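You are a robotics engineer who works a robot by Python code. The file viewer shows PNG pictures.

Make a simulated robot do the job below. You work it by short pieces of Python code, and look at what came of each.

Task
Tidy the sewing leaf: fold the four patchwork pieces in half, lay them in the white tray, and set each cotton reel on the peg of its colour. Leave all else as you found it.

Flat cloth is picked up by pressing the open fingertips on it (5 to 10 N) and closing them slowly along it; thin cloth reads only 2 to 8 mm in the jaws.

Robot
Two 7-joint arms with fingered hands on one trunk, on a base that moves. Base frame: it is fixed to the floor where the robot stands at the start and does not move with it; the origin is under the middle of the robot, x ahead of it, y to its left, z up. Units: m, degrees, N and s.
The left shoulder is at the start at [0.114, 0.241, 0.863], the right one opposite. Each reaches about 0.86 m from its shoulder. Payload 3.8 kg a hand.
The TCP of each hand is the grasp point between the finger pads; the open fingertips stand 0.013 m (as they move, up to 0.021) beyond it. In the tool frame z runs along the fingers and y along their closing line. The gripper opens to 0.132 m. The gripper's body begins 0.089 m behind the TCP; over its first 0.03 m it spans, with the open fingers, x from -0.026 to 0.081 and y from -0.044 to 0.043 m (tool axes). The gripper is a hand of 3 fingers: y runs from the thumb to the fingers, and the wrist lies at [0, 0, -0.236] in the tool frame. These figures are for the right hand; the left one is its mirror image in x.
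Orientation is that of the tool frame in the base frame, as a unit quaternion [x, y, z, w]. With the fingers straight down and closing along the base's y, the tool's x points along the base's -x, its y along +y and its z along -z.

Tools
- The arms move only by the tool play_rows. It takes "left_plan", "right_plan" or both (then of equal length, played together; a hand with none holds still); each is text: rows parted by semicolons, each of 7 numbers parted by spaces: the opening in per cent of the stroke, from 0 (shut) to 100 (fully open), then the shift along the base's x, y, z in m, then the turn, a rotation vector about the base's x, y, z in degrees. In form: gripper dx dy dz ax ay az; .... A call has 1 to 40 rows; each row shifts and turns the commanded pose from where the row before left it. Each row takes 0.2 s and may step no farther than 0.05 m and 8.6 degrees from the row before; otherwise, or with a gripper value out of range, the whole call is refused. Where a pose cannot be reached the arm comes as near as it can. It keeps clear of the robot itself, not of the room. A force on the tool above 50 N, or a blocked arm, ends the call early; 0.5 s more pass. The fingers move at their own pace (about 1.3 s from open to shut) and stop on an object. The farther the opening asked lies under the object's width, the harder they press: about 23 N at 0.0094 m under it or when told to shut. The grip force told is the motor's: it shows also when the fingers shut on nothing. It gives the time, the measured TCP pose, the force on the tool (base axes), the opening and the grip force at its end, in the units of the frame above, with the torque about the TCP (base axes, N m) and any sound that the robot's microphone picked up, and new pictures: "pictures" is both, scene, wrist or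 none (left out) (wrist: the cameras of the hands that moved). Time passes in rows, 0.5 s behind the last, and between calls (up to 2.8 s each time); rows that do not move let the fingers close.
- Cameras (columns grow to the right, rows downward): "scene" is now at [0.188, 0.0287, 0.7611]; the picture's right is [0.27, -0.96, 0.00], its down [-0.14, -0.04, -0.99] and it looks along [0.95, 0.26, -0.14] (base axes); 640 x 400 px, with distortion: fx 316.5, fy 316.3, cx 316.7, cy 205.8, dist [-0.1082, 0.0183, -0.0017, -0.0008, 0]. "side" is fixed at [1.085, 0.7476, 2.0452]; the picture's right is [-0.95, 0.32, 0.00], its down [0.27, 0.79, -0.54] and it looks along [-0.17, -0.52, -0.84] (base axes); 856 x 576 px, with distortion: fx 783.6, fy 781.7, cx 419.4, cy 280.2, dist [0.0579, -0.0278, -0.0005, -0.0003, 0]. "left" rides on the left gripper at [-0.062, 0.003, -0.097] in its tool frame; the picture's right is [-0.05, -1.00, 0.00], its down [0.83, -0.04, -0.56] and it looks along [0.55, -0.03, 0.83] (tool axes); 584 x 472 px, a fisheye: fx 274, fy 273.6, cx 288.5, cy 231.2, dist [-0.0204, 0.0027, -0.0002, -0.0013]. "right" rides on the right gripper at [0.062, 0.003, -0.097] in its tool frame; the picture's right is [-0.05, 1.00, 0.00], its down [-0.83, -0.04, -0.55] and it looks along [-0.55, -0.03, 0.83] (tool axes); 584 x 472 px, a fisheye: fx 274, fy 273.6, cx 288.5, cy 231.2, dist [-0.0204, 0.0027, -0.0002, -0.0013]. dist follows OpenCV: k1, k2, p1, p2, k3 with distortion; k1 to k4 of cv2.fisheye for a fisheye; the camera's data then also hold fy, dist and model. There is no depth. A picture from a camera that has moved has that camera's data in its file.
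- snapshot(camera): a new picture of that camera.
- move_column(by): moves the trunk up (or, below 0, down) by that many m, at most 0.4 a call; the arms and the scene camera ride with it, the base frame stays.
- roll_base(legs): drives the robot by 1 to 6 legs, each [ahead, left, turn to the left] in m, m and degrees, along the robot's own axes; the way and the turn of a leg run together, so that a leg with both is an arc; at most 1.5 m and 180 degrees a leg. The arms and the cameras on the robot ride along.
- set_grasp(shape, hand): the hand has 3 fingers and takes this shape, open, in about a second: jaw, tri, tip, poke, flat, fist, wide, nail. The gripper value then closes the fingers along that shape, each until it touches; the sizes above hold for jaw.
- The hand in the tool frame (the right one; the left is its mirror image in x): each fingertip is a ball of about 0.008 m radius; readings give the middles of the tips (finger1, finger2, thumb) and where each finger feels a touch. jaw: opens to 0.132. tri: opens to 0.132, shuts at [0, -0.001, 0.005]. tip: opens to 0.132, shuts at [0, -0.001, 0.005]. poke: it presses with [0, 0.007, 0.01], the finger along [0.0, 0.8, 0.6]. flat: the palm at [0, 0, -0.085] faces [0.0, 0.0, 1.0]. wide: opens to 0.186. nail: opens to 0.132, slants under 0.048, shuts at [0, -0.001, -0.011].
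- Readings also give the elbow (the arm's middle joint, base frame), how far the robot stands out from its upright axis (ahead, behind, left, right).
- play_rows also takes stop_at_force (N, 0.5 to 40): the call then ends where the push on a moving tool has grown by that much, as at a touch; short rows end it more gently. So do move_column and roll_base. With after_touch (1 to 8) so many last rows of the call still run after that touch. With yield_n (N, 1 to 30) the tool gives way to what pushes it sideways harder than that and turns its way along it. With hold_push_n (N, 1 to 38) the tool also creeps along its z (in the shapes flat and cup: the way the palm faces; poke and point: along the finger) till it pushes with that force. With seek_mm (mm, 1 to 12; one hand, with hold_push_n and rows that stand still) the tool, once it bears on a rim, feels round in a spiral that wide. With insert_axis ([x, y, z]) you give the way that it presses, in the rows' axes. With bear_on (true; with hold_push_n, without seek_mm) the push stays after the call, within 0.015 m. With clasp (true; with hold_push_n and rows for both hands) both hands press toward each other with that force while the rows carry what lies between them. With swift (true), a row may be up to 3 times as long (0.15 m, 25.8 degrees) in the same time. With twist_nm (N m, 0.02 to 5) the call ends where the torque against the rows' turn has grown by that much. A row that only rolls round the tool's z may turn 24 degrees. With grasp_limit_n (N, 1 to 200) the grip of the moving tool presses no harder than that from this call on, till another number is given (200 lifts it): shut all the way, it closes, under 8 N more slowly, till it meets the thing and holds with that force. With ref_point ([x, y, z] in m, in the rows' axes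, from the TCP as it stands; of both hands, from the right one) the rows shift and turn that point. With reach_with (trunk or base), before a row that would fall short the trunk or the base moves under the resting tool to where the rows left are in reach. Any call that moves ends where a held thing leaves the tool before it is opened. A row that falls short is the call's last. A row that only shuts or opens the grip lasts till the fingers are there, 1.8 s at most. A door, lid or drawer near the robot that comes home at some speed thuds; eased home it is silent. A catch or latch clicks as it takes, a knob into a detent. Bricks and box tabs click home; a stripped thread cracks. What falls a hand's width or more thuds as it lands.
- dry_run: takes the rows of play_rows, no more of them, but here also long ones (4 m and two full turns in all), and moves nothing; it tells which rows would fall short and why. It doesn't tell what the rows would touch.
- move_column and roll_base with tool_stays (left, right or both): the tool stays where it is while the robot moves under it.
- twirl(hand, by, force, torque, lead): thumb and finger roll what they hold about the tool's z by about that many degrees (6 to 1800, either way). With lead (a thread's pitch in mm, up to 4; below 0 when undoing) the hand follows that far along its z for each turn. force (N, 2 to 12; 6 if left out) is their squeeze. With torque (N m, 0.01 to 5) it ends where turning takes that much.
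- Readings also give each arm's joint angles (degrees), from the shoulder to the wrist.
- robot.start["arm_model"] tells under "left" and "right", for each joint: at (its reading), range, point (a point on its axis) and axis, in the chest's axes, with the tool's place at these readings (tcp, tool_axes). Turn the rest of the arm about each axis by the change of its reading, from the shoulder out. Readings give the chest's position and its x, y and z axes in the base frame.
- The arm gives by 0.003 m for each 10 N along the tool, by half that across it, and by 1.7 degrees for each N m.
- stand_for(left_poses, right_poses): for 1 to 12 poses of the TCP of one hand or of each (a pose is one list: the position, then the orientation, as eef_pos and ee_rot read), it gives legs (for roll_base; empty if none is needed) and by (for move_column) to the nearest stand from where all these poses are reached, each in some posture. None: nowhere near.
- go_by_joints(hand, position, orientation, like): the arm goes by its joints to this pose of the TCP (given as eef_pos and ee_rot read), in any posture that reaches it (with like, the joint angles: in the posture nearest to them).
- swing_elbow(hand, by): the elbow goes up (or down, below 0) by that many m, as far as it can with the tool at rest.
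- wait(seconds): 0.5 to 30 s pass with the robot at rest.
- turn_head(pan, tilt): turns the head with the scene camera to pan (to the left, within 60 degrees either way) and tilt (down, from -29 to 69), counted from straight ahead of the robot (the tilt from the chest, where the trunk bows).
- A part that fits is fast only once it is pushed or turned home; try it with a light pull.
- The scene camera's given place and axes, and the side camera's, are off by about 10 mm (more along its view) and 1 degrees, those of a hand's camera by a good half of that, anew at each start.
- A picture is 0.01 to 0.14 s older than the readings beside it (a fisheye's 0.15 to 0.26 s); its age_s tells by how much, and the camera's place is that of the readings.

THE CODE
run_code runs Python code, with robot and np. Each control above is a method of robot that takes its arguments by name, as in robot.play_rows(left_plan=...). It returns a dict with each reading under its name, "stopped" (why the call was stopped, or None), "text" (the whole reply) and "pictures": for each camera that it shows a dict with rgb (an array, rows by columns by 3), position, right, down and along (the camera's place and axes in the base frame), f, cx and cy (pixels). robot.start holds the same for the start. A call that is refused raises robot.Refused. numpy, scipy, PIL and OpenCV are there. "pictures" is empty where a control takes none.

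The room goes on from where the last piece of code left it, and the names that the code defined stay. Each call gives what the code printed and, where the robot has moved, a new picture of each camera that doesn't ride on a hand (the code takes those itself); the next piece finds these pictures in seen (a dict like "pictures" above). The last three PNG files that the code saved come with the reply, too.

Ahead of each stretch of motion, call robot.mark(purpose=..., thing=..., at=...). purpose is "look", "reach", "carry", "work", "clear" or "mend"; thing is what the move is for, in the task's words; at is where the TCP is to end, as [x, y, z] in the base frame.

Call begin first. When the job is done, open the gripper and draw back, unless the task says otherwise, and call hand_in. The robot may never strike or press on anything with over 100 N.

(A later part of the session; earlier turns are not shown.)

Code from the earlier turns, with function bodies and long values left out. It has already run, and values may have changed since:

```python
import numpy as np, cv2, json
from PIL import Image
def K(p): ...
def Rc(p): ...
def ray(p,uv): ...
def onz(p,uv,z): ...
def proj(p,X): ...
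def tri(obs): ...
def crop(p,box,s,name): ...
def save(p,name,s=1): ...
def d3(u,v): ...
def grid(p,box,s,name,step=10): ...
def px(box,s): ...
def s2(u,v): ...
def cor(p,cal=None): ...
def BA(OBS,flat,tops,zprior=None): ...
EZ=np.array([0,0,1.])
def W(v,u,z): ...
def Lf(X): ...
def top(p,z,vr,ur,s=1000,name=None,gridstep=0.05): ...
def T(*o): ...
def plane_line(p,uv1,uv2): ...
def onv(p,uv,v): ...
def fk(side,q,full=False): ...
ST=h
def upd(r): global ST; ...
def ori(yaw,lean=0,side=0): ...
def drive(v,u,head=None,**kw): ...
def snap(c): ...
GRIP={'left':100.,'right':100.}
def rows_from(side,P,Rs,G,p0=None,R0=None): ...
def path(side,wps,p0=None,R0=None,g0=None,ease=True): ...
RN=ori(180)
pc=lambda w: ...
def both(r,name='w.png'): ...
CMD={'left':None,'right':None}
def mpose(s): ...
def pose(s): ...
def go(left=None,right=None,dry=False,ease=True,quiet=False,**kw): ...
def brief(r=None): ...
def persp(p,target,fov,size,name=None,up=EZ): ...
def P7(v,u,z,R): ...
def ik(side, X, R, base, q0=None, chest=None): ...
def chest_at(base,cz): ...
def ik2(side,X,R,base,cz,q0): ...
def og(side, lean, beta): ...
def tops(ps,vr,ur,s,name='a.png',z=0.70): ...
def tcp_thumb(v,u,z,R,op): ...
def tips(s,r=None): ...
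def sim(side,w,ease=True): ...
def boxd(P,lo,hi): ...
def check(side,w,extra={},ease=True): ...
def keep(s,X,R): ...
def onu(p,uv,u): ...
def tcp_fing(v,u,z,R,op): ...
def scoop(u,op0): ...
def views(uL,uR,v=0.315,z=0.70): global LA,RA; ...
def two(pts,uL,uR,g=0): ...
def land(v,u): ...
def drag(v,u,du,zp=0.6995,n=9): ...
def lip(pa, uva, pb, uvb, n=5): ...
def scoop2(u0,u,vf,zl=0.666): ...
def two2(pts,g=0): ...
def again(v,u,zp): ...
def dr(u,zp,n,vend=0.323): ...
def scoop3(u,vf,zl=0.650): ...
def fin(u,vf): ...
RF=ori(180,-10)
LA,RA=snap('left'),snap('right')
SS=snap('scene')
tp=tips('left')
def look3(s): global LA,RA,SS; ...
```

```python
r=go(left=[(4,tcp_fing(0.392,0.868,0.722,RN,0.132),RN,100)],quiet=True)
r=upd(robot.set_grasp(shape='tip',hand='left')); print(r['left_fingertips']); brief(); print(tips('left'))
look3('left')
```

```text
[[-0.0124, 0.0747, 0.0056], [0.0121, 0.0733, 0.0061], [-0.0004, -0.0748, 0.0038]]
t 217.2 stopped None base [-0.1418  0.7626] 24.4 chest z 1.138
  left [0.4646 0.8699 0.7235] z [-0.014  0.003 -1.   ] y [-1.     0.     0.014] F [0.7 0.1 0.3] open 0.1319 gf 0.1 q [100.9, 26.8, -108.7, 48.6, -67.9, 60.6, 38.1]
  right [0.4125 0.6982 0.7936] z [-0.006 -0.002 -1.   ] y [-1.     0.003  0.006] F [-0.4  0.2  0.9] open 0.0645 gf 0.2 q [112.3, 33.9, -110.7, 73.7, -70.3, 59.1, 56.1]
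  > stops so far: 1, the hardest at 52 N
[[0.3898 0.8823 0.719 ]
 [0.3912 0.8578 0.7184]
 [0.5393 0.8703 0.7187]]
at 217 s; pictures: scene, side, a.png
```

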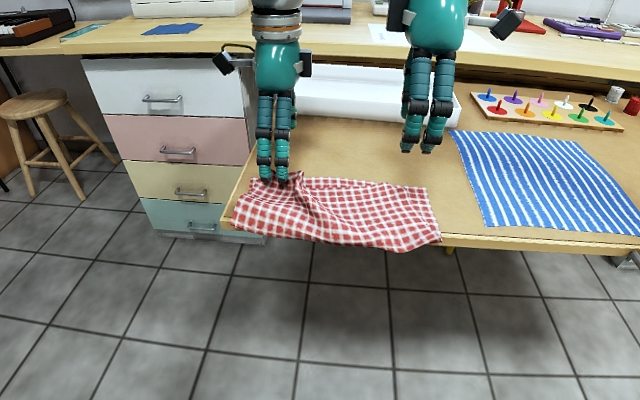

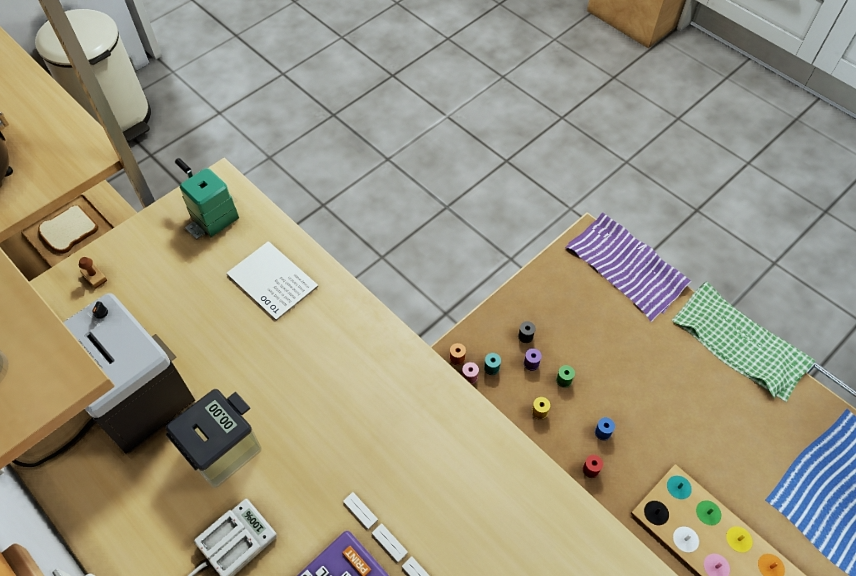

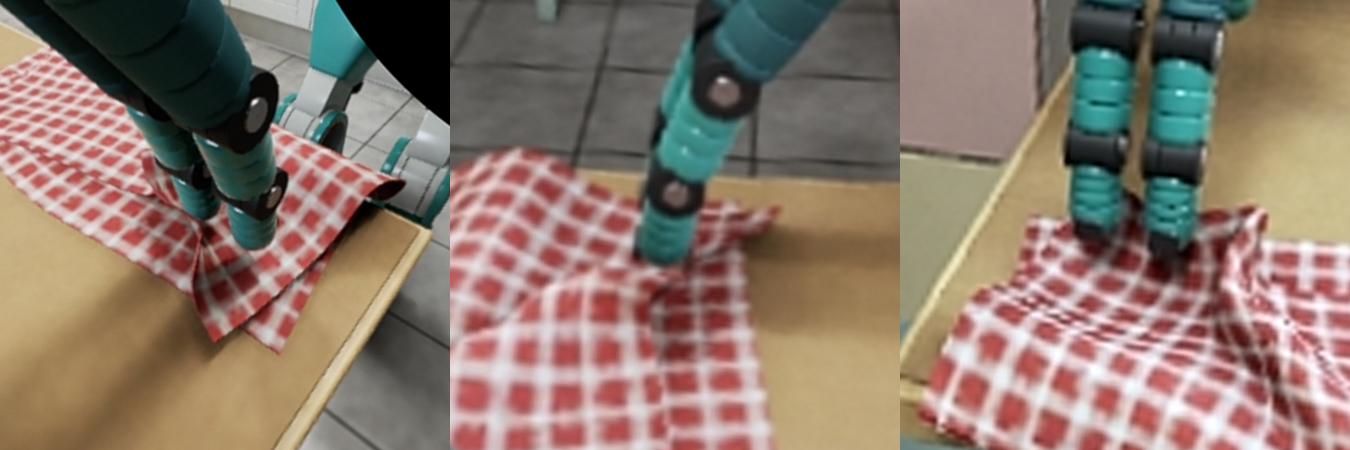

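```python
GRIP['left']=100.
r=go(left=[(4,tcp_fing(0.393,0.868,0.724,RN,0.095),RN,pc(0.095))],quiet=True); print(r['left_fingertips']); print(tips('left'))
look3('left')
```

```text
[[-0.0118, 0.0524, 0.0059], [0.012, 0.0525, 0.006], [-0.0001, -0.0561, 0.0061]]
[[0.3949 0.8807 0.7208]
 [0.3948 0.8569 0.7206]
 [0.5034 0.869  0.719 ]]
at 219 s; pictures: scene, side, a.png
```

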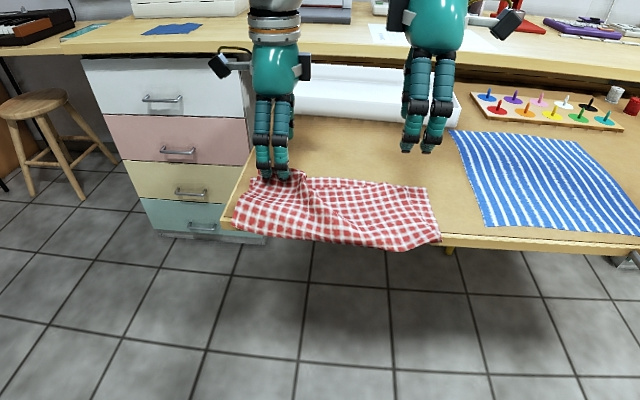

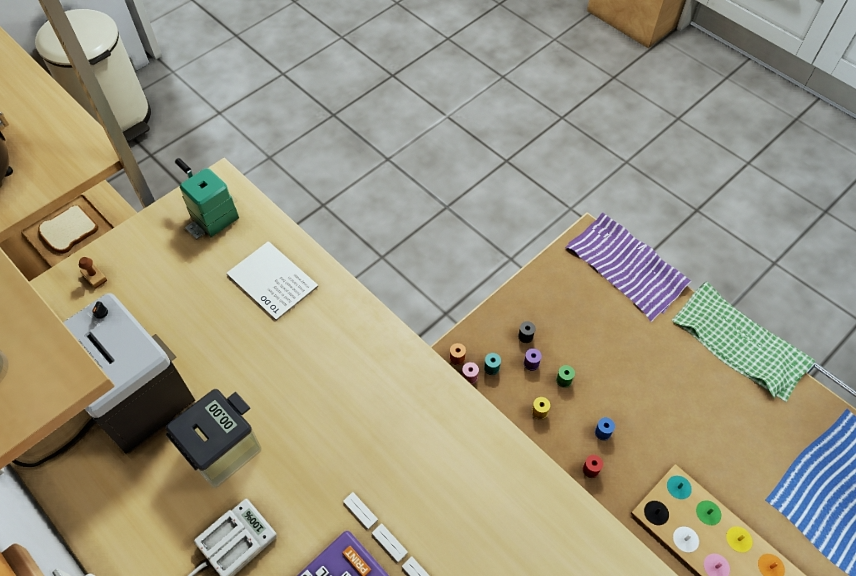

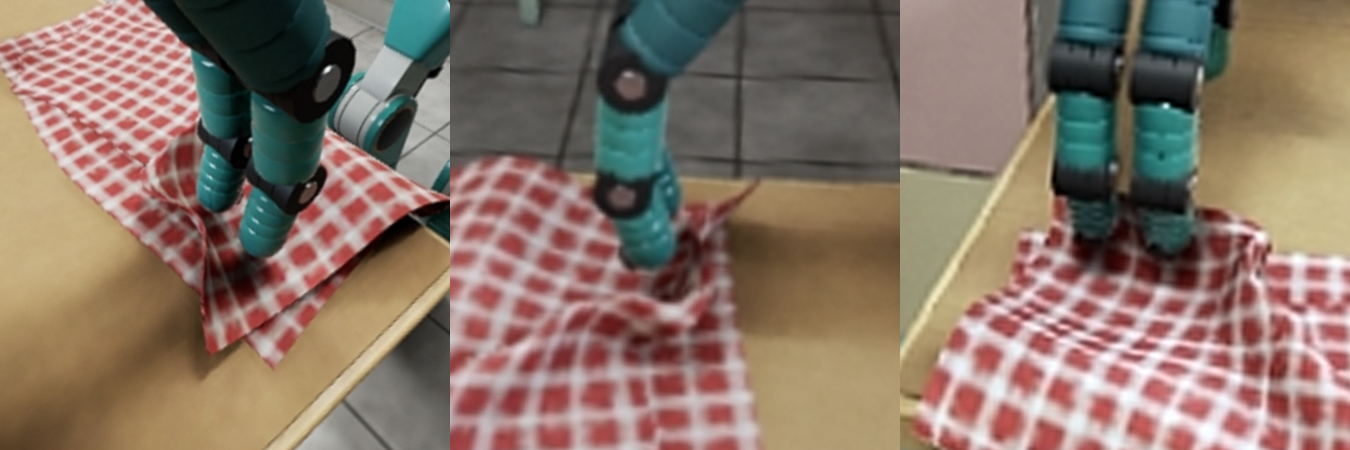

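```python
RPIN=og('right',0,30)
w=[(8,(0.392,0.80,0.752),RPIN,8),(4,(0.39,0.812,0.722),RPIN,8)]
d=go(right=w,dry=True); assert 'every row' in d['text']
robot.mark(purpose='mend',thing='red patchwork piece',at=W(0.39,0.812,0.714).tolist())
go(right=w,quiet=True)
r=go(right=[(5,(0.39,0.812,0.709),RPIN,8)],stop_at_force=6,ease=False); print(tips('right'))
look3('left')
```

```text
DRY every row is in reach
t 223.1 stopped stopped in row 4 (right hand): the force on the tool changed by as much as was asked; the commanded pose now lies on the row's line, as far along as the tool got base [-0.1418  0.7626] 24.4 chest z 1.1379
  left [0.4474 0.8689 0.726 ] z [-0.014  0.003 -1.   ] y [-1.     0.     0.014] F [ 0.4 -1.2  0. ] open 0.0942 gf 0.1 q [102.3, 29.6, -110.0, 56.4, -69.5, 58.3, 43.0]
  right [0.3911 0.8112 0.7178] z [-0.001  0.496 -0.869] y [-1.     0.002  0.002] F [0.  0.1 1.8] open 0.0104 gf 0.0 q [93.4, 31.2, -97.8, 69.3, -66.1, 36.8, 43.0]
  > stops so far: 1, the hardest at 52 N
  > stopped in row 4 (right hand): the force on the tool changed by as much as was asked; the commanded pose now lies on the row's line, as far along as the tool got
[[0.3783 0.8037 0.7067]
 [0.3785 0.8247 0.7189]
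 [0.405  0.8127 0.7137]]
at 223 s; pictures: scene, side, a.png
```

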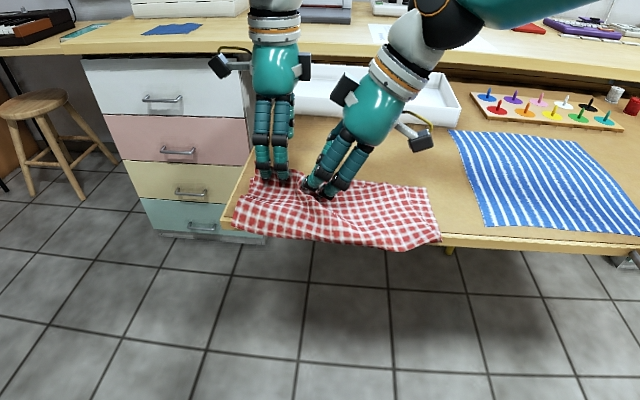

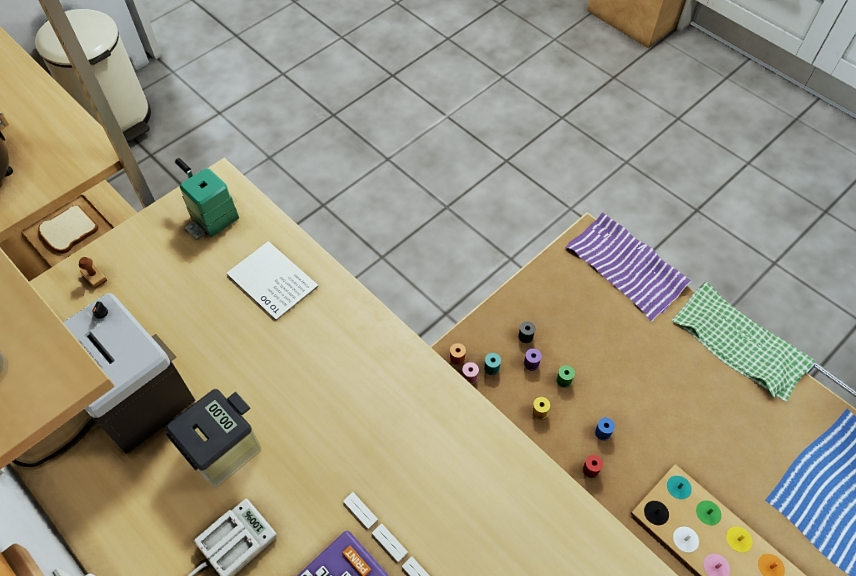

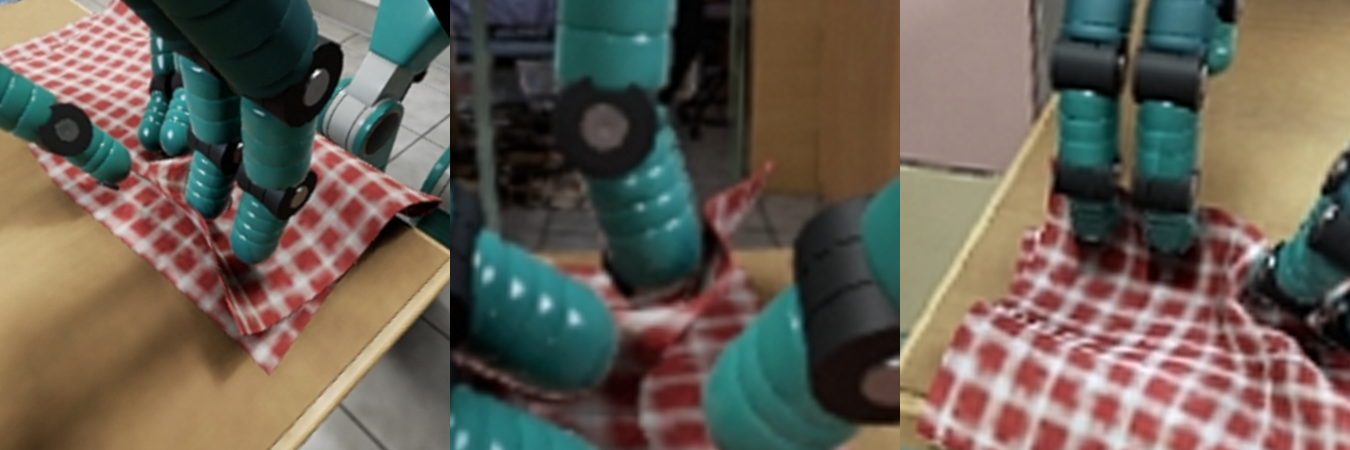

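```python
p=Lf(mpose('right')[0]); CMD.update(right=None)
r=go(right=[(3,(p[0],p[1],p[2]-0.0045),RPIN,8),(2,None,None,None)])
r=go(left=[(8,tcp_fing(0.398,0.885,0.755,RN,0.095),RN,None),(2,None,None,None)],stop_at_force=5,ease=False); print(tips('left'))
look3('left')
```

```text
t 224.4 stopped None base [-0.1418  0.7626] 24.3 chest z 1.1378
  left [0.4468 0.8687 0.7256] z [-0.014  0.003 -1.   ] y [-1.     0.     0.014] F [-0.2 -0.1  0.3] open 0.0942 gf 0.0 q [102.2, 29.6, -110.0, 56.4, -69.5, 58.3, 42.9]
  right [0.3921 0.811  0.717 ] z [-0.002  0.499 -0.867] y [-1.     0.004  0.005] F [-1.5  0.6  9. ] open 0.0103 gf 0.0 q [93.0, 31.2, -97.5, 69.1, -65.8, 36.8, 42.5]
  > right_touch: [[0.0156, 0.0111, 0.014], -, -]
  > stops so far: 1, the hardest at 52 N
t 226.8 stopped None base [-0.1418  0.7626] 24.4 chest z 1.1378
  left [0.4509 0.8837 0.755 ] z [-0.013  0.001 -1.   ] y [-1.     0.     0.013] F [-1.3 -3.2 -2.9] open 0.0965 gf 0.2 q [105.0, 33.8, -109.5, 60.4, -69.1, 60.0, 42.9]
  right [0.3916 0.8106 0.7185] z [-0.001  0.501 -0.865] y [-1.     0.006  0.005] F [-0.7  1.2 10.2] open 0.0098 gf 0.1 q [93.0, 31.2, -97.4, 68.9, -65.7, 36.8, 42.4]
  > right_touch: [[0.0155, 0.0114, 0.0139], -, -]
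  > stops so far: 1, the hardest at 52 N
[[0.3958 0.8964 0.7517]
 [0.395  0.8722 0.7496]
 [0.5075 0.8841 0.7498]]
at 227 s; pictures: scene, side, a.png
```

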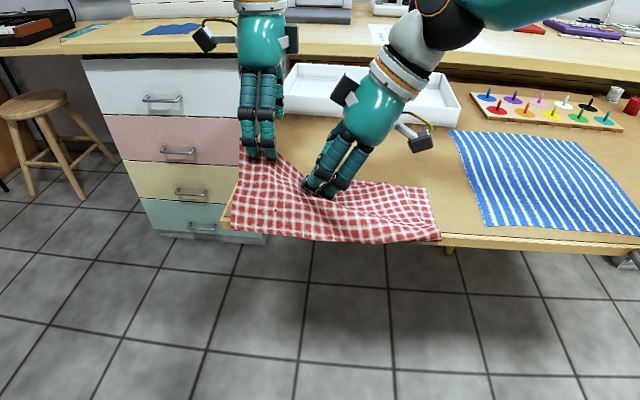

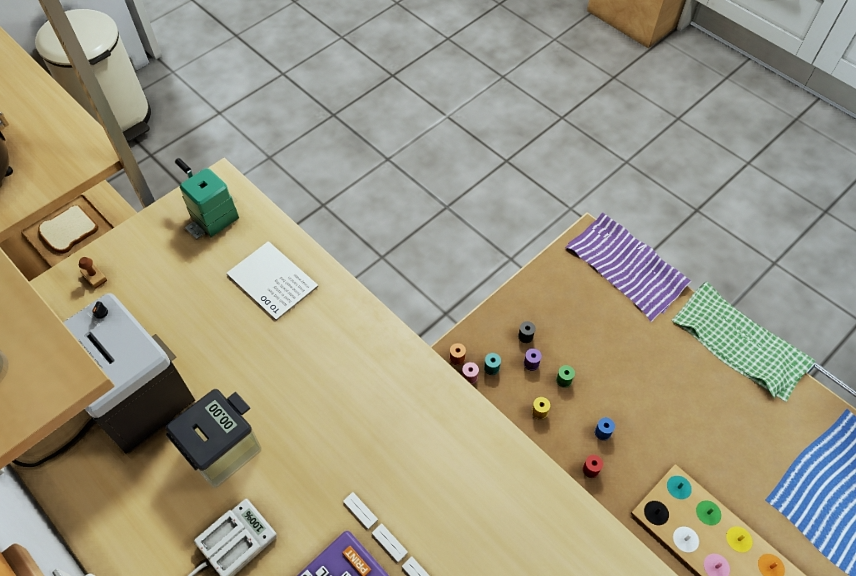

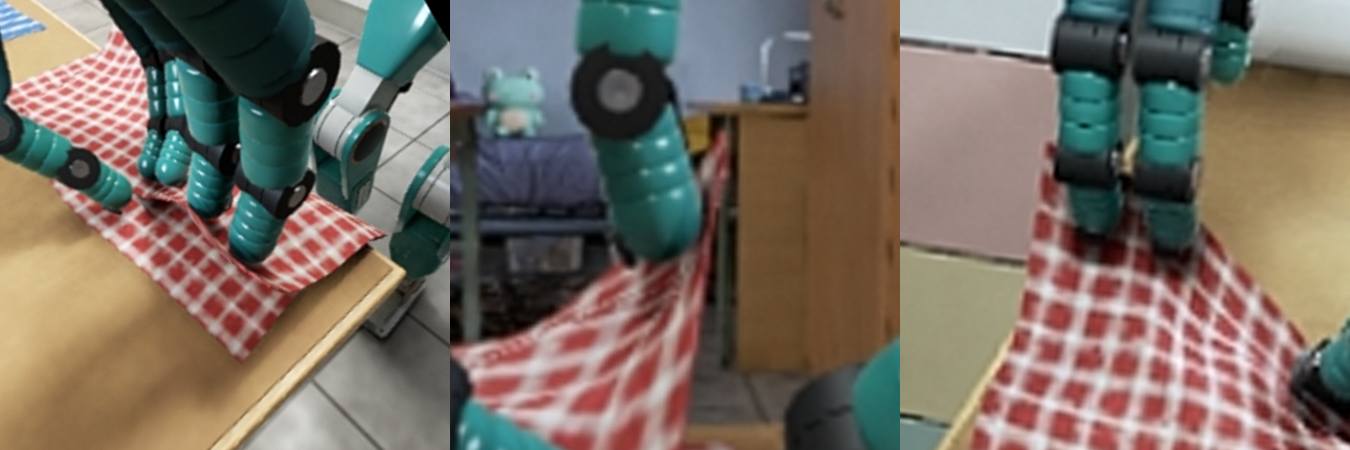

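```python
CMD.update(left=None)
RF=ori(180,-8)
r=go(left=[(5,tcp_fing(0.388,0.872,0.726,RF,0.04),RF,pc(0.04)),(4,tcp_fing(0.386,0.872,0.722,RF,0.0),RF,0),(4,None,None,0)]); print(r['left_fingertips'])
look3('left')
```

```text
t 230.6 stopped None base [-0.1418  0.7626] 24.4 chest z 1.1378
  left [0.3946 0.8742 0.726 ] z [-0.137 -0.001 -0.991] y [-0.991 -0.001  0.137] F [ 0.1 -0.3 -0.1] open 0.0001 gf 22.2 q [102.6, 34.0, -109.6, 66.1, -67.7, 61.0, 45.9]
  right [0.3919 0.8106 0.7185] z [ 0.001  0.501 -0.866] y [-1.     0.006  0.002] F [ 0.   0.7 10.2] open 0.0099 gf 0.1 q [93.0, 31.2, -97.4, 68.9, -65.8, 36.8, 42.4]
  > right_touch: [[0.0161, 0.0118, 0.0137], -, -]
  > stops so far: 1, the hardest at 52 N
[[-0.0123, 0.0043, 0.0054], [0.0127, 0.0047, 0.0057], [0.0005, -0.0041, 0.0042]]
at 231 s; pictures: scene, side, a.png
```

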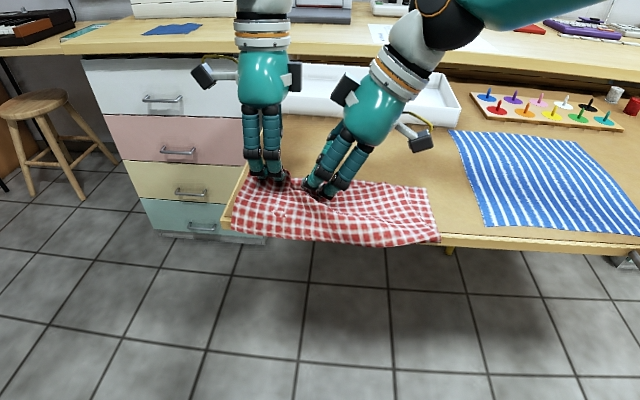

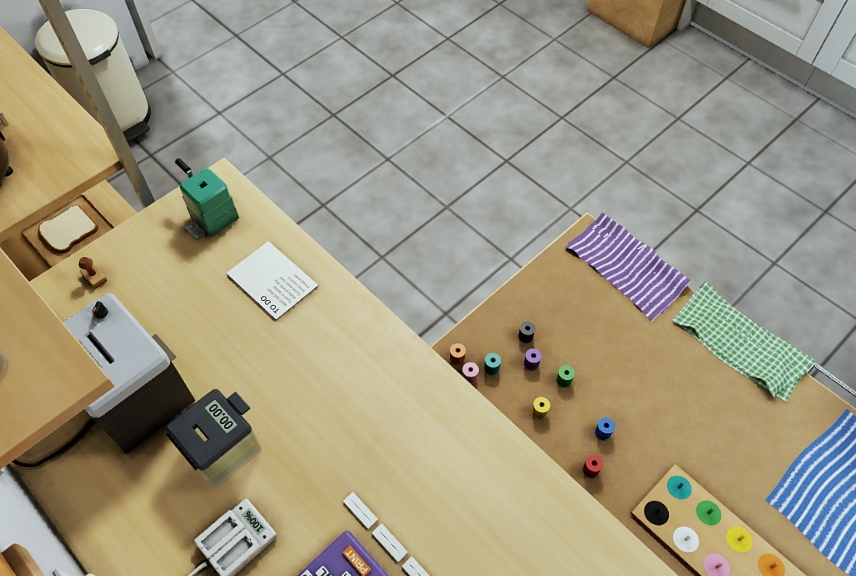

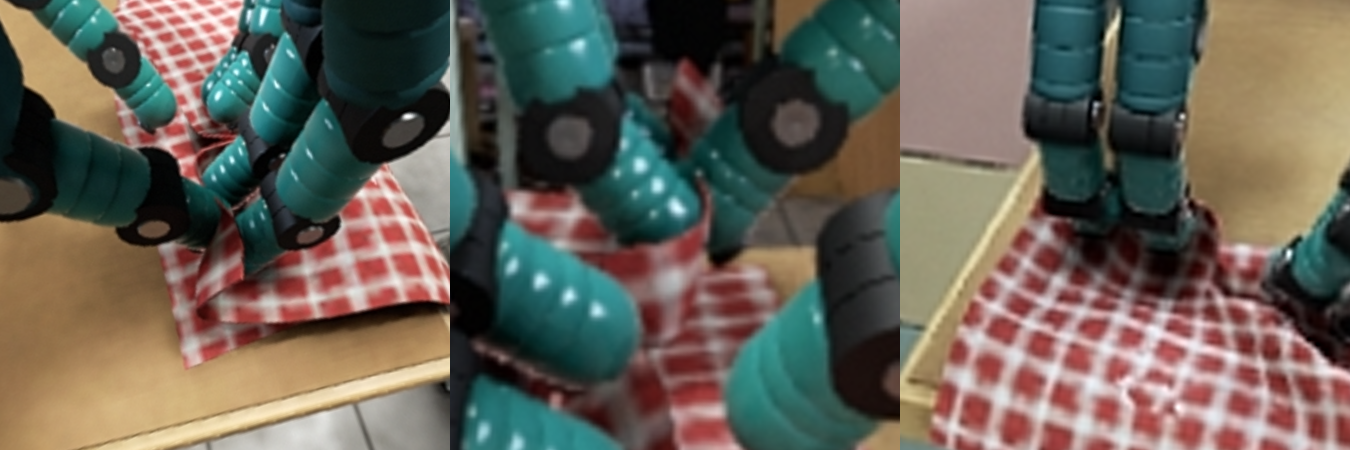

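```python
r=go(left=[(3,(0.392,0.873,0.730),RN,pc(0.045)),(3,(0.40,0.873,0.745),RN,pc(0.06)),(1,None,None,None)],stop_at_force=6); print(r['left_fingertips'],tips('left'))
look3('left')
```

```text
t 232.4 stopped None base [-0.1419  0.7626] 24.4 chest z 1.1378
  left [0.4001 0.8761 0.7446] z [-0.002  0.003 -1.   ] y [-1.     0.     0.002] F [-0.3 -0.3 -0.1] open 0.0593 gf 0.1 q [107.2, 38.0, -112.8, 77.0, -75.1, 53.9, 55.8]
  right [0.392  0.8105 0.7185] z [ 0.001  0.501 -0.866] y [-1.     0.006  0.002] F [-0.3  0.6  9.4] open 0.0095 gf 0.1 q [93.1, 31.1, -97.4, 68.9, -65.8, 36.9, 42.4]
  > right_touch: [[0.0165, 0.0116, 0.0141], -, -]
  > stops so far: 1, the hardest at 52 N
[[-0.0114, 0.0383, 0.0056], [0.0113, 0.0381, 0.0048], [-0.0001, -0.0392, 0.004]] [[0.3618 0.8875 0.7391]
 [0.362  0.8648 0.7398]
 [0.4393 0.8762 0.7405]]
at 233 s; pictures: scene, side, a.png
```

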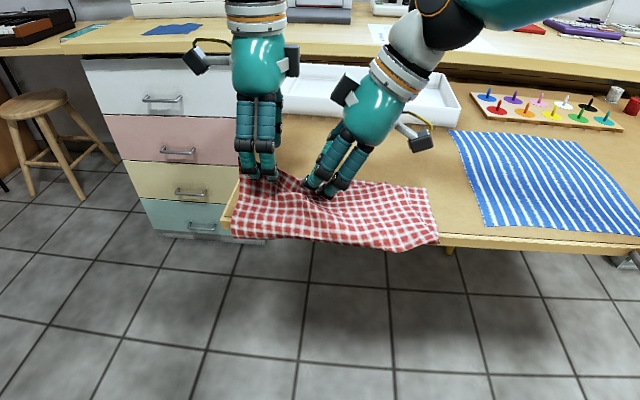

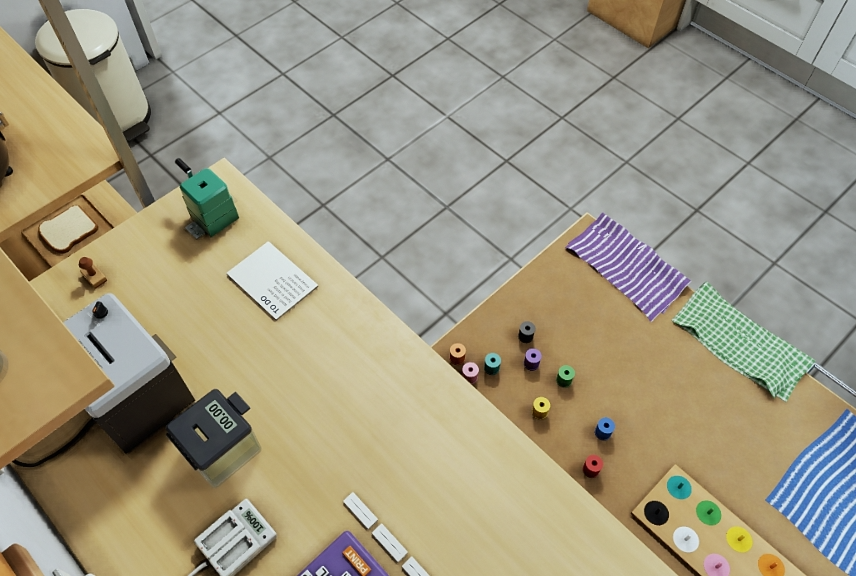

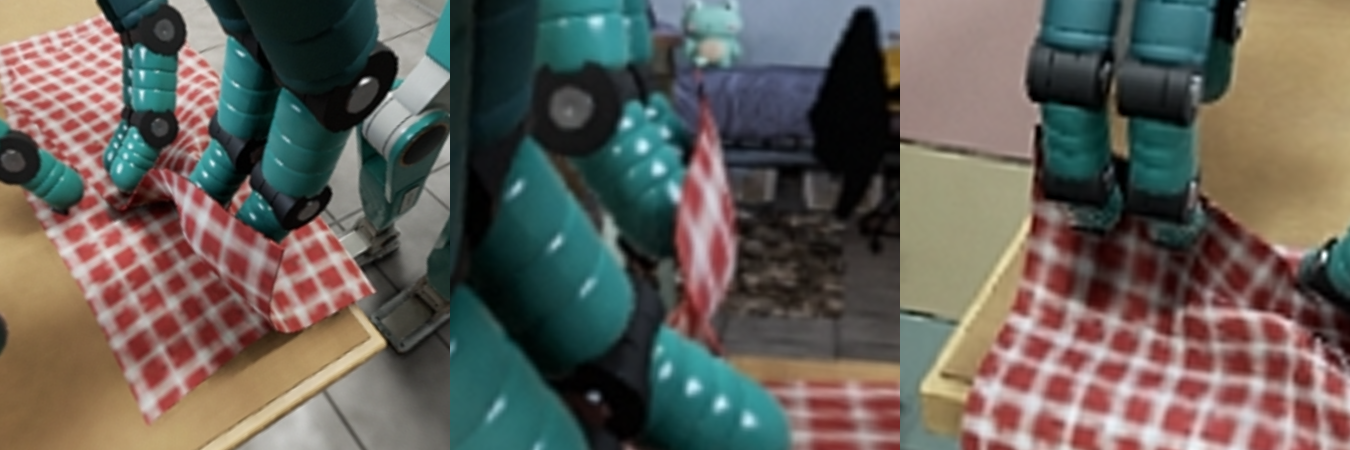

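```python
RL=og('left',0,40)
w=[(8,tcp_fing(0.385,0.868,0.738,RL,0.11),RL,pc(0.11))]
d=go(left=w,dry=True); assert 'every row' in d['text']
p=Lf(pose('right')[0])
r=go(left=w,right=[(8,(p[0],p[1],p[2]-0.003),RPIN,8)],stop_at_force=12); print(tips('left'))
r=go(left=[(10,tcp_fing(0.385,0.885,0.76,RL,0.11),RL,None)],stop_at_force=9,ease=False); print(tips('left'))
look3('left')
```

```text
DRY every row is in reach
t 236.2 stopped None base [-0.1419  0.7626] 24.4 chest z 1.1378
  left [0.4477 0.8738 0.7426] z [-0.    -0.64  -0.768] y [-1.     0.006 -0.005] F [ 0.1 -0.   0.8] open 0.11 gf 0.0 q [81.9, 45.7, -82.3, 57.7, -47.5, 52.0, 5.5]
  right [0.3912 0.8126 0.7174] z [-0.002  0.503 -0.864] y [-1.     0.005  0.006] F [-1.4 -0.6 15.6] open 0.0105 gf 0.0 q [92.9, 30.9, -97.2, 68.3, -65.5, 37.2, 42.0]
  > right_touch: [[0.0165, 0.0121, 0.014], -, -]
  > stops so far: 1, the hardest at 52 N
[[0.3852 0.8796 0.7302]
 [0.3859 0.8611 0.7451]
 [0.5119 0.8714 0.7391]]
t 238.5 stopped stopped in row 9 (left hand): the force on the tool changed by as much as was asked; the commanded pose now lies on the row's line, as far along as the tool got base [-0.1418  0.7627] 24.4 chest z 1.1377
  left [0.4511 0.8847 0.7555] z [ 0.005 -0.639 -0.769] y [-1.     0.002 -0.008] F [-0.3 -1.6 -2.6] open 0.1096 gf 0.1 q [82.8, 48.3, -82.2, 60.5, -47.8, 52.2, 6.7]
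  right [0.3944 0.8129 0.7199] z [-0.001  0.509 -0.861] y [-1.     0.008  0.006] F [1.2 1.4 2.6] open 0.0095 gf 0.0 q [93.0, 31.1, -96.9, 68.5, -65.5, 37.0, 42.2]
  > stops so far: 1, the hardest at 52 N
  > stopped in row 9 (left hand): the force on the tool changed by as much as was asked; the commanded pose now lies on the row's line, as far along as the tool got
[[0.3881 0.8914 0.7439]
 [0.3877 0.8725 0.7592]
 [0.5153 0.8826 0.7522]]
at 239 s; pictures: scene, side, a.png
```

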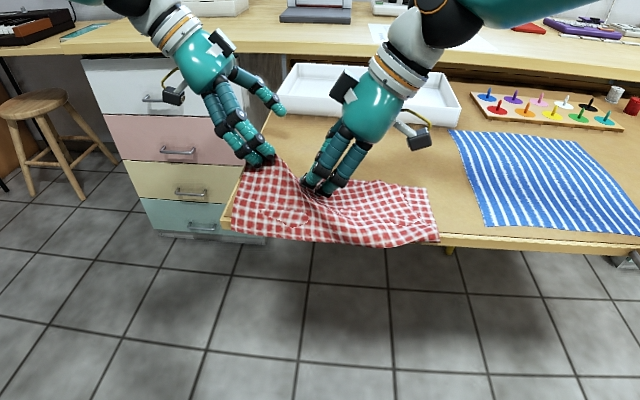

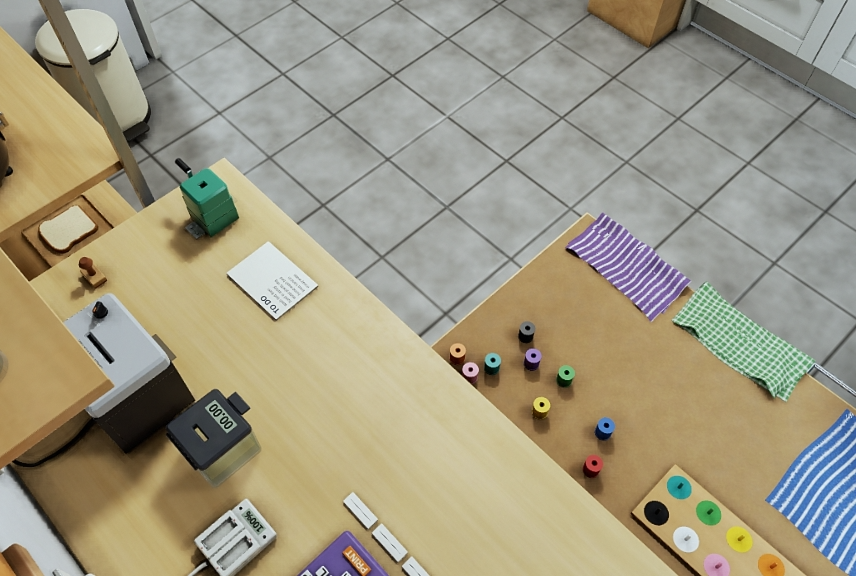

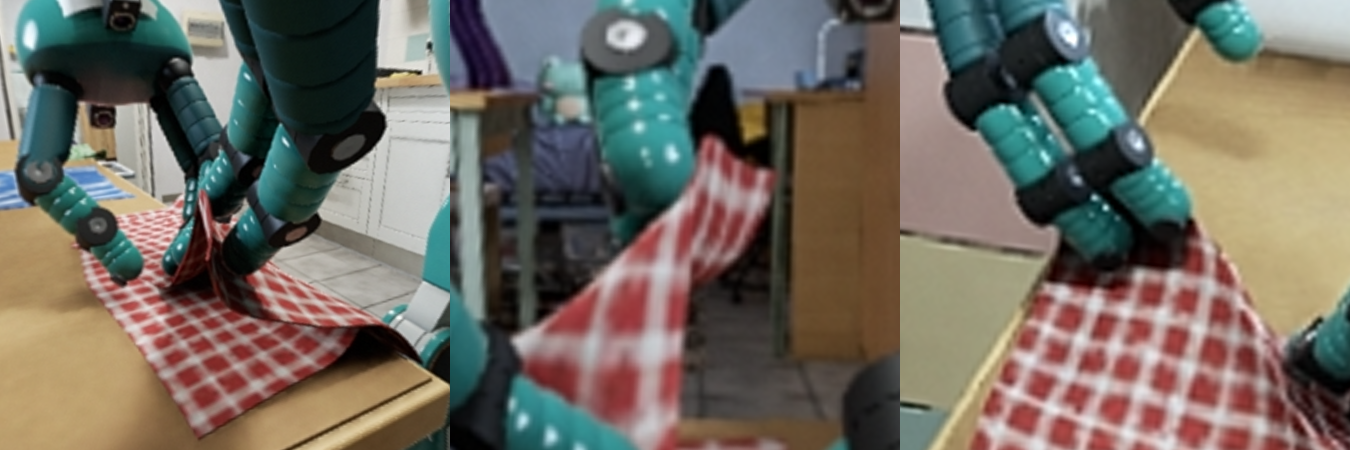

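```python
tp=tips('left'); c=W(*(tp[0]+tp[1])/2)
def persp2(p,target,fov,size,marks=[]):
    q=cor(p); f=size/2/np.tan(np.radians(fov/2)); al=np.array(target)-q['position']; al/=np.linalg.norm(al)
    ri=np.cross(al,EZ); ri/=np.linalg.norm(ri); dn=np.cross(al,ri)
    im=persp(p,target,fov,size)
    for X in marks:
        d=X-q['position']; z=d@al; x,y=int(size/2+f*(d@ri)/z),int(size/2+f*(d@dn)/z)
        cv2.circle(im,(x,y),int(f*0.008/np.linalg.norm(d)),(255,255,0),1); cv2.circle(im,(x,y),2,(255,255,0),-1)
    inv=lambda x,y: proj(q,q['position']+al+ri*(x-size/2)/f+dn*(y-size/2)/f)[0]
    return im,inv
mk=[W(*t) for t in tp[:2]]
i1,inv1=persp2(LA,c,36,650,mk); i2,inv2=persp2(RA,c,24,650,mk)
Image.fromarray(np.hstack([i1,i2])).save('a.png')
```

```text
at 239 s; pictures: a.png
```

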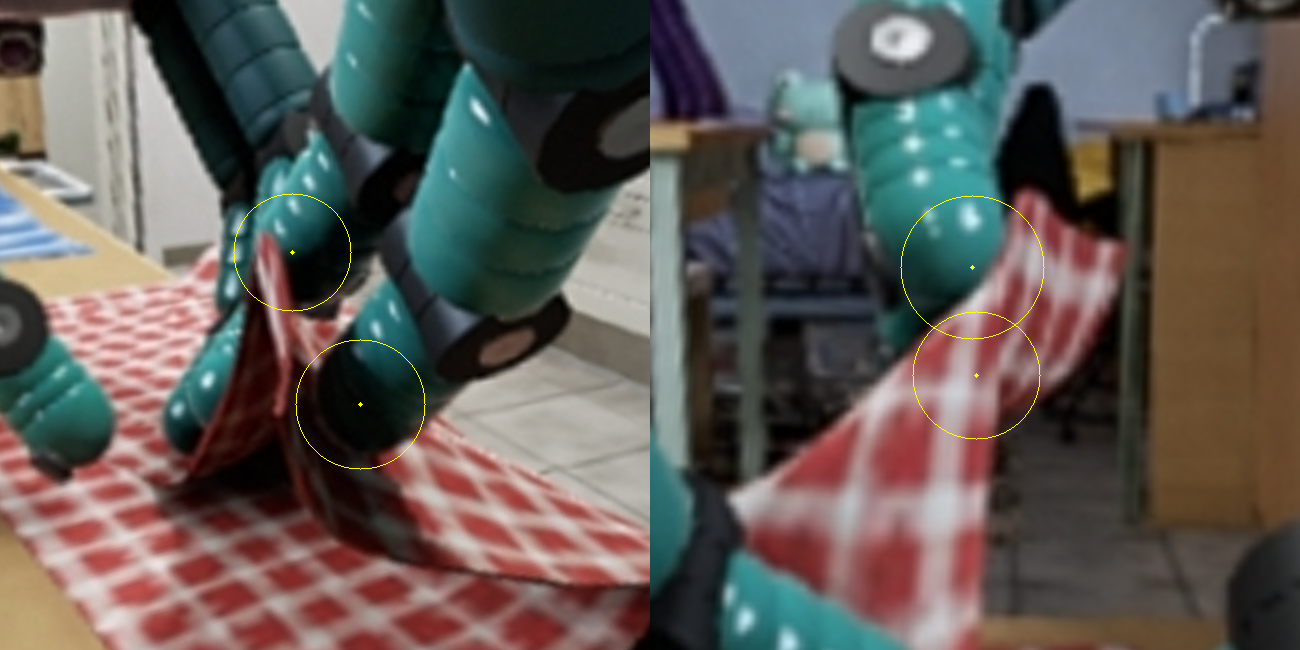

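```python
CMD.update(left=None,right=None)
p=Lf(mpose('right')[0]); r=go(right=[(4,(p[0]-0.001,p[1],p[2]-0.009),RPIN,8),(2,None,None,None)])
p=Lf(mpose('left')[0]); r=go(left=[(4,(p[0],p[1]+0.005,p[2]+0.005),RL,None),(2,None,None,None)])
r=upd(robot.wait(seconds=4)); brief()
```

```text
t 240.2 stopped None base [-0.1419  0.7626] 24.3 chest z 1.1368
  left [0.4483 0.883  0.7542] z [ 0.    -0.639 -0.769] y [-1.     0.002 -0.003] F [-0.6 -0.8 -1.8] open 0.1104 gf 0.1 q [82.6, 48.0, -82.1, 59.8, -47.6, 52.6, 6.6]
  right [0.391  0.8137 0.7175] z [-0.005  0.502 -0.865] y [-1.     0.002  0.007] F [-3.6  0.1 18.8] open 0.0112 gf 0.2 q [92.8, 30.5, -97.1, 68.0, -65.6, 37.1, 42.1]
  > right_touch: [[0.0157, 0.0113, 0.0131], -, -]
  > stops so far: 1, the hardest at 52 N
t 241.6 stopped None base [-0.1418  0.7626] 24.3 chest z 1.1367
  left [0.4483 0.8858 0.7559] z [ 0.01  -0.643 -0.766] y [-1.    -0.006 -0.008] F [-1.5 -5.5 -7. ] open 0.1102 gf 0.0 q [82.4, 49.0, -81.9, 61.2, -47.6, 52.0, 6.8]
  right [0.393  0.8128 0.7181] z [-0.003  0.503 -0.865] y [-1.     0.003  0.005] F [-2.4 -0.3 20.4] open 0.0102 gf 0.0 q [92.9, 30.6, -97.0, 68.0, -65.6, 37.1, 42.0]
  > right_touch: [[0.0164, 0.0122, 0.0151], -, -]
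  > stops so far: 1, the hardest at 52 N
t 245.6 stopped None base [-0.1418  0.7626] 24.3 chest z 1.1386
  left [0.4482 0.8859 0.7554] z [ 0.011 -0.641 -0.767] y [-1.    -0.005 -0.01 ] F [-1.3 -5.5 -7.3] open 0.1094 gf 0.1 q [82.4, 49.0, -82.0, 61.3, -47.7, 51.8, 6.8]
  right [0.3933 0.8132 0.7177] z [ 0.001  0.504 -0.863] y [-1.     0.006  0.003] F [-2.   0.4 19.8] open 0.0109 gf 0.0 q [92.9, 30.5, -97.0, 68.0, -65.6, 37.0, 42.0]
  > right_touch: [[0.0158, 0.0122, 0.0139], -, -]
  > stops so far: 1, the hardest at 52 N
at 246 s; pictures: scene, side
```

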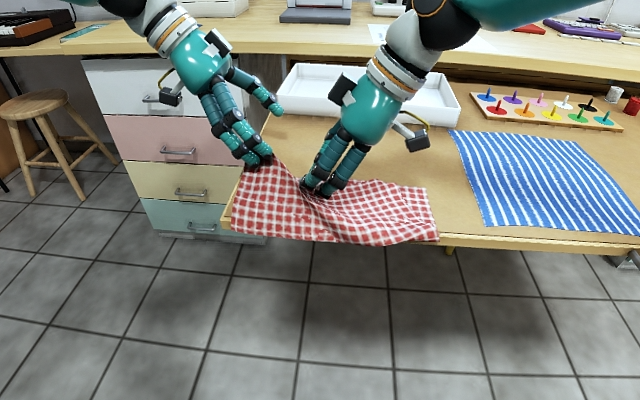

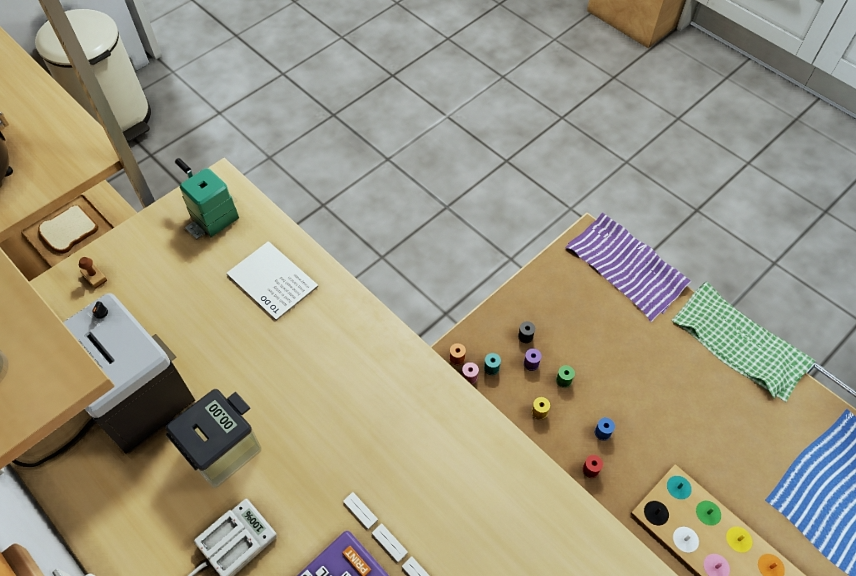

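```python
brief()
print(tips('left'),tips('right'))
LA,RA,SS,SD=snap('left'),snap('right'),snap('scene'),snap('side')
tp=tips('left'); c=W(*(tp[0]+tp[1])/2)
Image.fromarray(np.vstack([np.hstack([persp(LA,c,60,520),persp(RA,c,40,520)]),np.hstack([persp(SS,c,26,520),persp(SD,c,12,520)])])).save('a.png')
Image.fromarray(SS['rgb']).save('b.png')
print(ST['text'])
```

```text
t 245.6 stopped None base [-0.1418  0.7626] 24.3 chest z 1.1386
  left [0.4482 0.8859 0.7554] z [ 0.011 -0.641 -0.767] y [-1.    -0.005 -0.01 ] F [-1.3 -5.5 -7.3] open 0.1094 gf 0.1 q [82.4, 49.0, -82.0, 61.3, -47.7, 51.8, 6.8]
  right [0.3933 0.8132 0.7177] z [ 0.001  0.504 -0.863] y [-1.     0.006  0.003] F [-2.   0.4 19.8] open 0.0109 gf 0.0 q [92.9, 30.5, -97.0, 68.0, -65.6, 37.0, 42.0]
  > right_touch: [[0.0158, 0.0122, 0.0139], -, -]
  > stops so far: 1, the hardest at 52 N
[[0.3852 0.8921 0.7437]
 [0.3854 0.8735 0.7582]
 [0.5125 0.8842 0.7522]] [[0.3797 0.8054 0.7077]
 [0.3812 0.8264 0.7197]
 [0.4072 0.8148 0.7136]]
time_s: 245.6
left_eef_pos: [0.0405, 0.992, 0.7554]
left_ee_rot: [0.791, -0.508, 0.29, 0.18]
left_contact_force: [1.1, -5.0, -7.9]
left_mean force: [1.09, -5.54, -7.3]
left_moment: [0.35, -0.31, 0.31]
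left_opening: 0.1094
left_gripper_force: 0.1
left_shape: tip
left_fingertips: [[-0.0121, 0.0631, 0.0043], [0.0115, 0.0629, 0.0051], [-0.0009, -0.0642, 0.0042]]
left_joint angles: [82.4, 49.0, -82.0, 61.3, -47.7, 51.8, 6.8]
left_elbow: [-0.3015, 1.1277, 1.0604]
right_eef_pos: [0.0207, 0.9031, 0.7177]
right_ee_rot: [0.81, -0.525, -0.22, -0.141]
right_contact_force: [-1.4, 0.3, 20.2]
right_mean force: [-1.95, -0.44, 19.75]
right_moment: [-0.21, 0.31, -0.08]
right_opening: 0.0109
right_gripper_force: 0.0
right_shape: jaw
right_fingertips: [[0.0119, 0.0136, 0.0047], [-0.0123, 0.0122, 0.0049], [0.0006, -0.0139, 0.0043]]
right_touch: [[0.0158, 0.0122, 0.0139], -, -]
right_joint angles: [92.9, 30.5, -97.0, 68.0, -65.6, 37.0, 42.0]
right_elbow: [0.0131, 0.5395, 1.0674]
trunk travel left (down, up): [-0.433, 0.048]
robot x, y, heading: [-0.4453, 0.6351, 24.3]
stands out: [0.664, 0.28, 0.457, 0.355]
chest position: [-0.4293, 0.6437, 1.1386]
chest axes: [[0.8628, 0.3943, -0.3164], [-0.4155, 0.9096, 0.0004], [0.2879, 0.1311, 0.9486]]
head pan, tilt: [4.9, 41.9]
stops so far: 1, the hardest at 52 N
at 246 s; pictures: a.png, b.png
```

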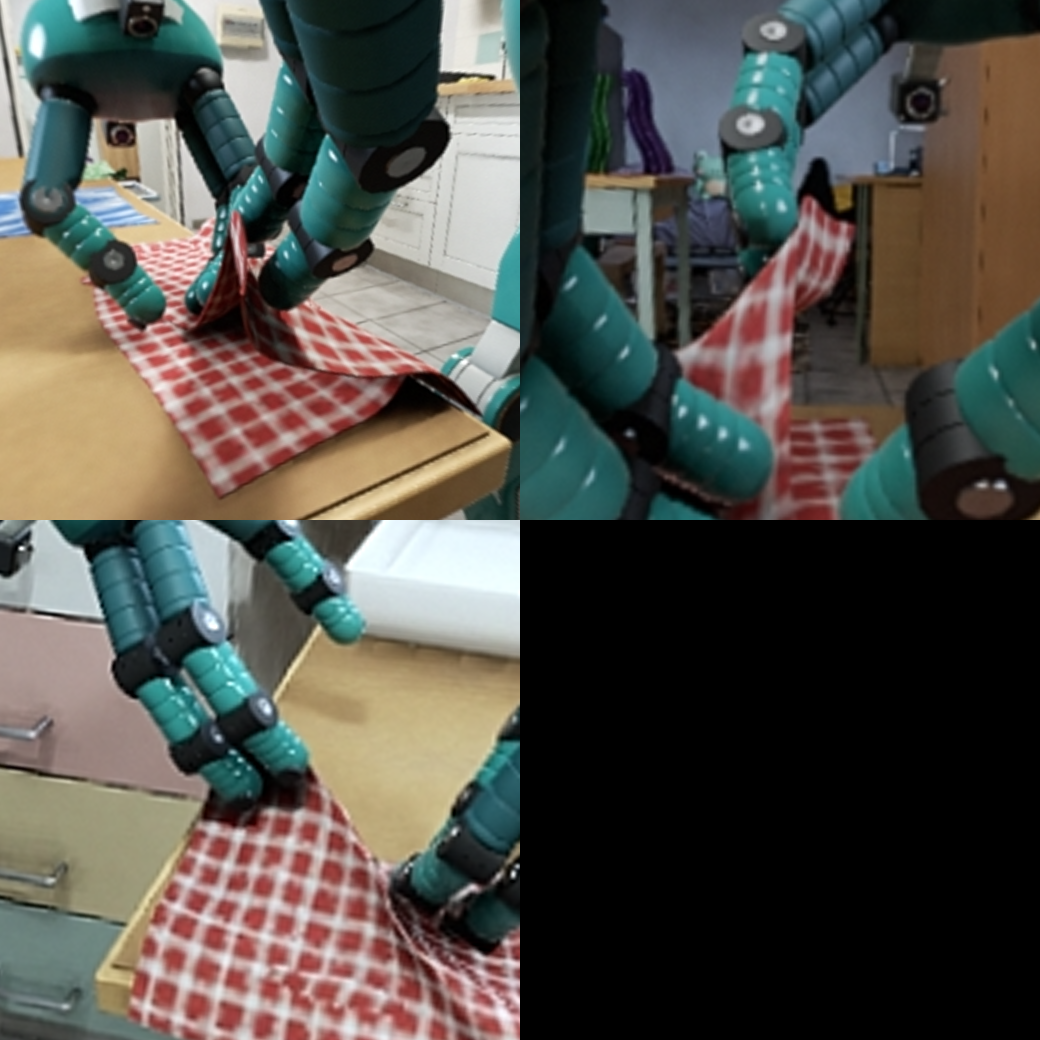

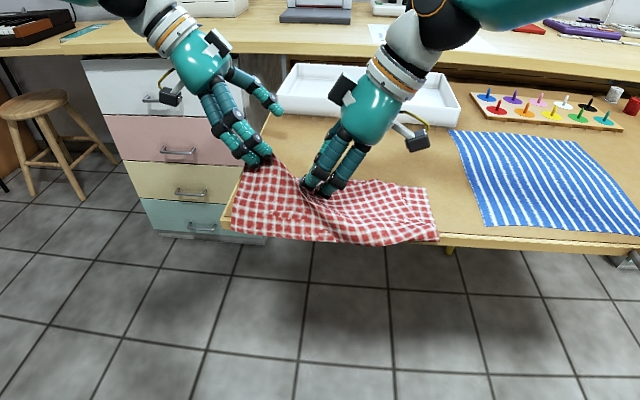

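```python
tp=tips('left'); c=W(*tp[1])
a,ia=persp2(LA,c,30,600,[W(*tp[0]),W(*tp[1])]); b,ib=persp2(RA,c,22,600,[W(*tp[0]),W(*tp[1])]); d,id_=persp2(SS,c,10,600,[W(*tp[0]),W(*tp[1])])
Image.fromarray(np.hstack([a,b,d])).save('a.png')
print(robot.start.keys())
print(robot.start['text'][:3000])
```

```text
dict_keys(['stopped', 'text', 'time_s', 'left_eef_pos', 'left_ee_rot', 'left_contact_force', 'left_moment', 'left_opening', 'left_gripper_force', 'left_shape', 'left_fingertips', 'left_joint angles', 'left_elbow', 'right_eef_pos', 'right_ee_rot', 'right_contact_force', 'right_moment', 'right_opening', 'right_gripper_force', 'right_shape', 'right_fingertips', 'right_joint angles', 'right_elbow', 'trunk travel left (down, up)', 'robot x, y, heading', 'stands out', 'chest position', 'chest axes', 'head pan, tilt', 'pictures', 'arm_model'])
time_s: 0.0
left_eef_pos: [0.3609, 0.3312, 0.8329]
left_ee_rot: [0.0, 1.0, 0.001, 0.0]
left_contact_force: [-0.1, 0.9, -0.4]
left_moment: [-0.02, -0.01, 0.01]
left_opening: 0.1316
left_gripper_force: 0.0
left_shape: jaw
left_fingertips: [[-0.012, 0.074, 0.0053], [0.0117, 0.0732, 0.0053], [0.0, -0.0751, 0.004]]
left_joint angles: [51.1, 103.1, 29.2, 126.0, -57.1, 114.2, -31.6]
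left_elbow: [0.2013, 0.5426, 0.9326]
right_eef_pos: [0.5485, -0.0379, 0.8793]
right_ee_rot: [0.0, 1.0, 0.0, 0.001]
right_contact_force: [0.3, -0.5, -0.7]
right_moment: [0.01, 0.02, -0.02]
right_opening: 0.132
right_gripper_force: 0.1
right_shape: jaw
right_fingertips: [[0.012, 0.0739, 0.0049], [-0.0118, 0.0742, 0.005], [0.0001, -0.0743, 0.004]]
right_joint angles: [141.8, 44.8, -59.7, 79.2, -77.9, 115.2, 160.9]
right_elbow: [0.4333, -0.283, 0.9858]
trunk travel left (down, up): [-0.175, 0.307]
robot x, y, heading: [0.0038, 0.0006, 0.1]
stands out: [0.595, 0.304, 0.611, 0.356]
chest position: [0.0841, -0.0001, 0.8803]
chest axes: [[0.769, 0.0, -0.6392], [0.0, 1.0, 0.0], [0.6392, 0.0, 0.769]]
head pan, tilt: [15.5, 8.2]
at 246 s; pictures: a.png
```

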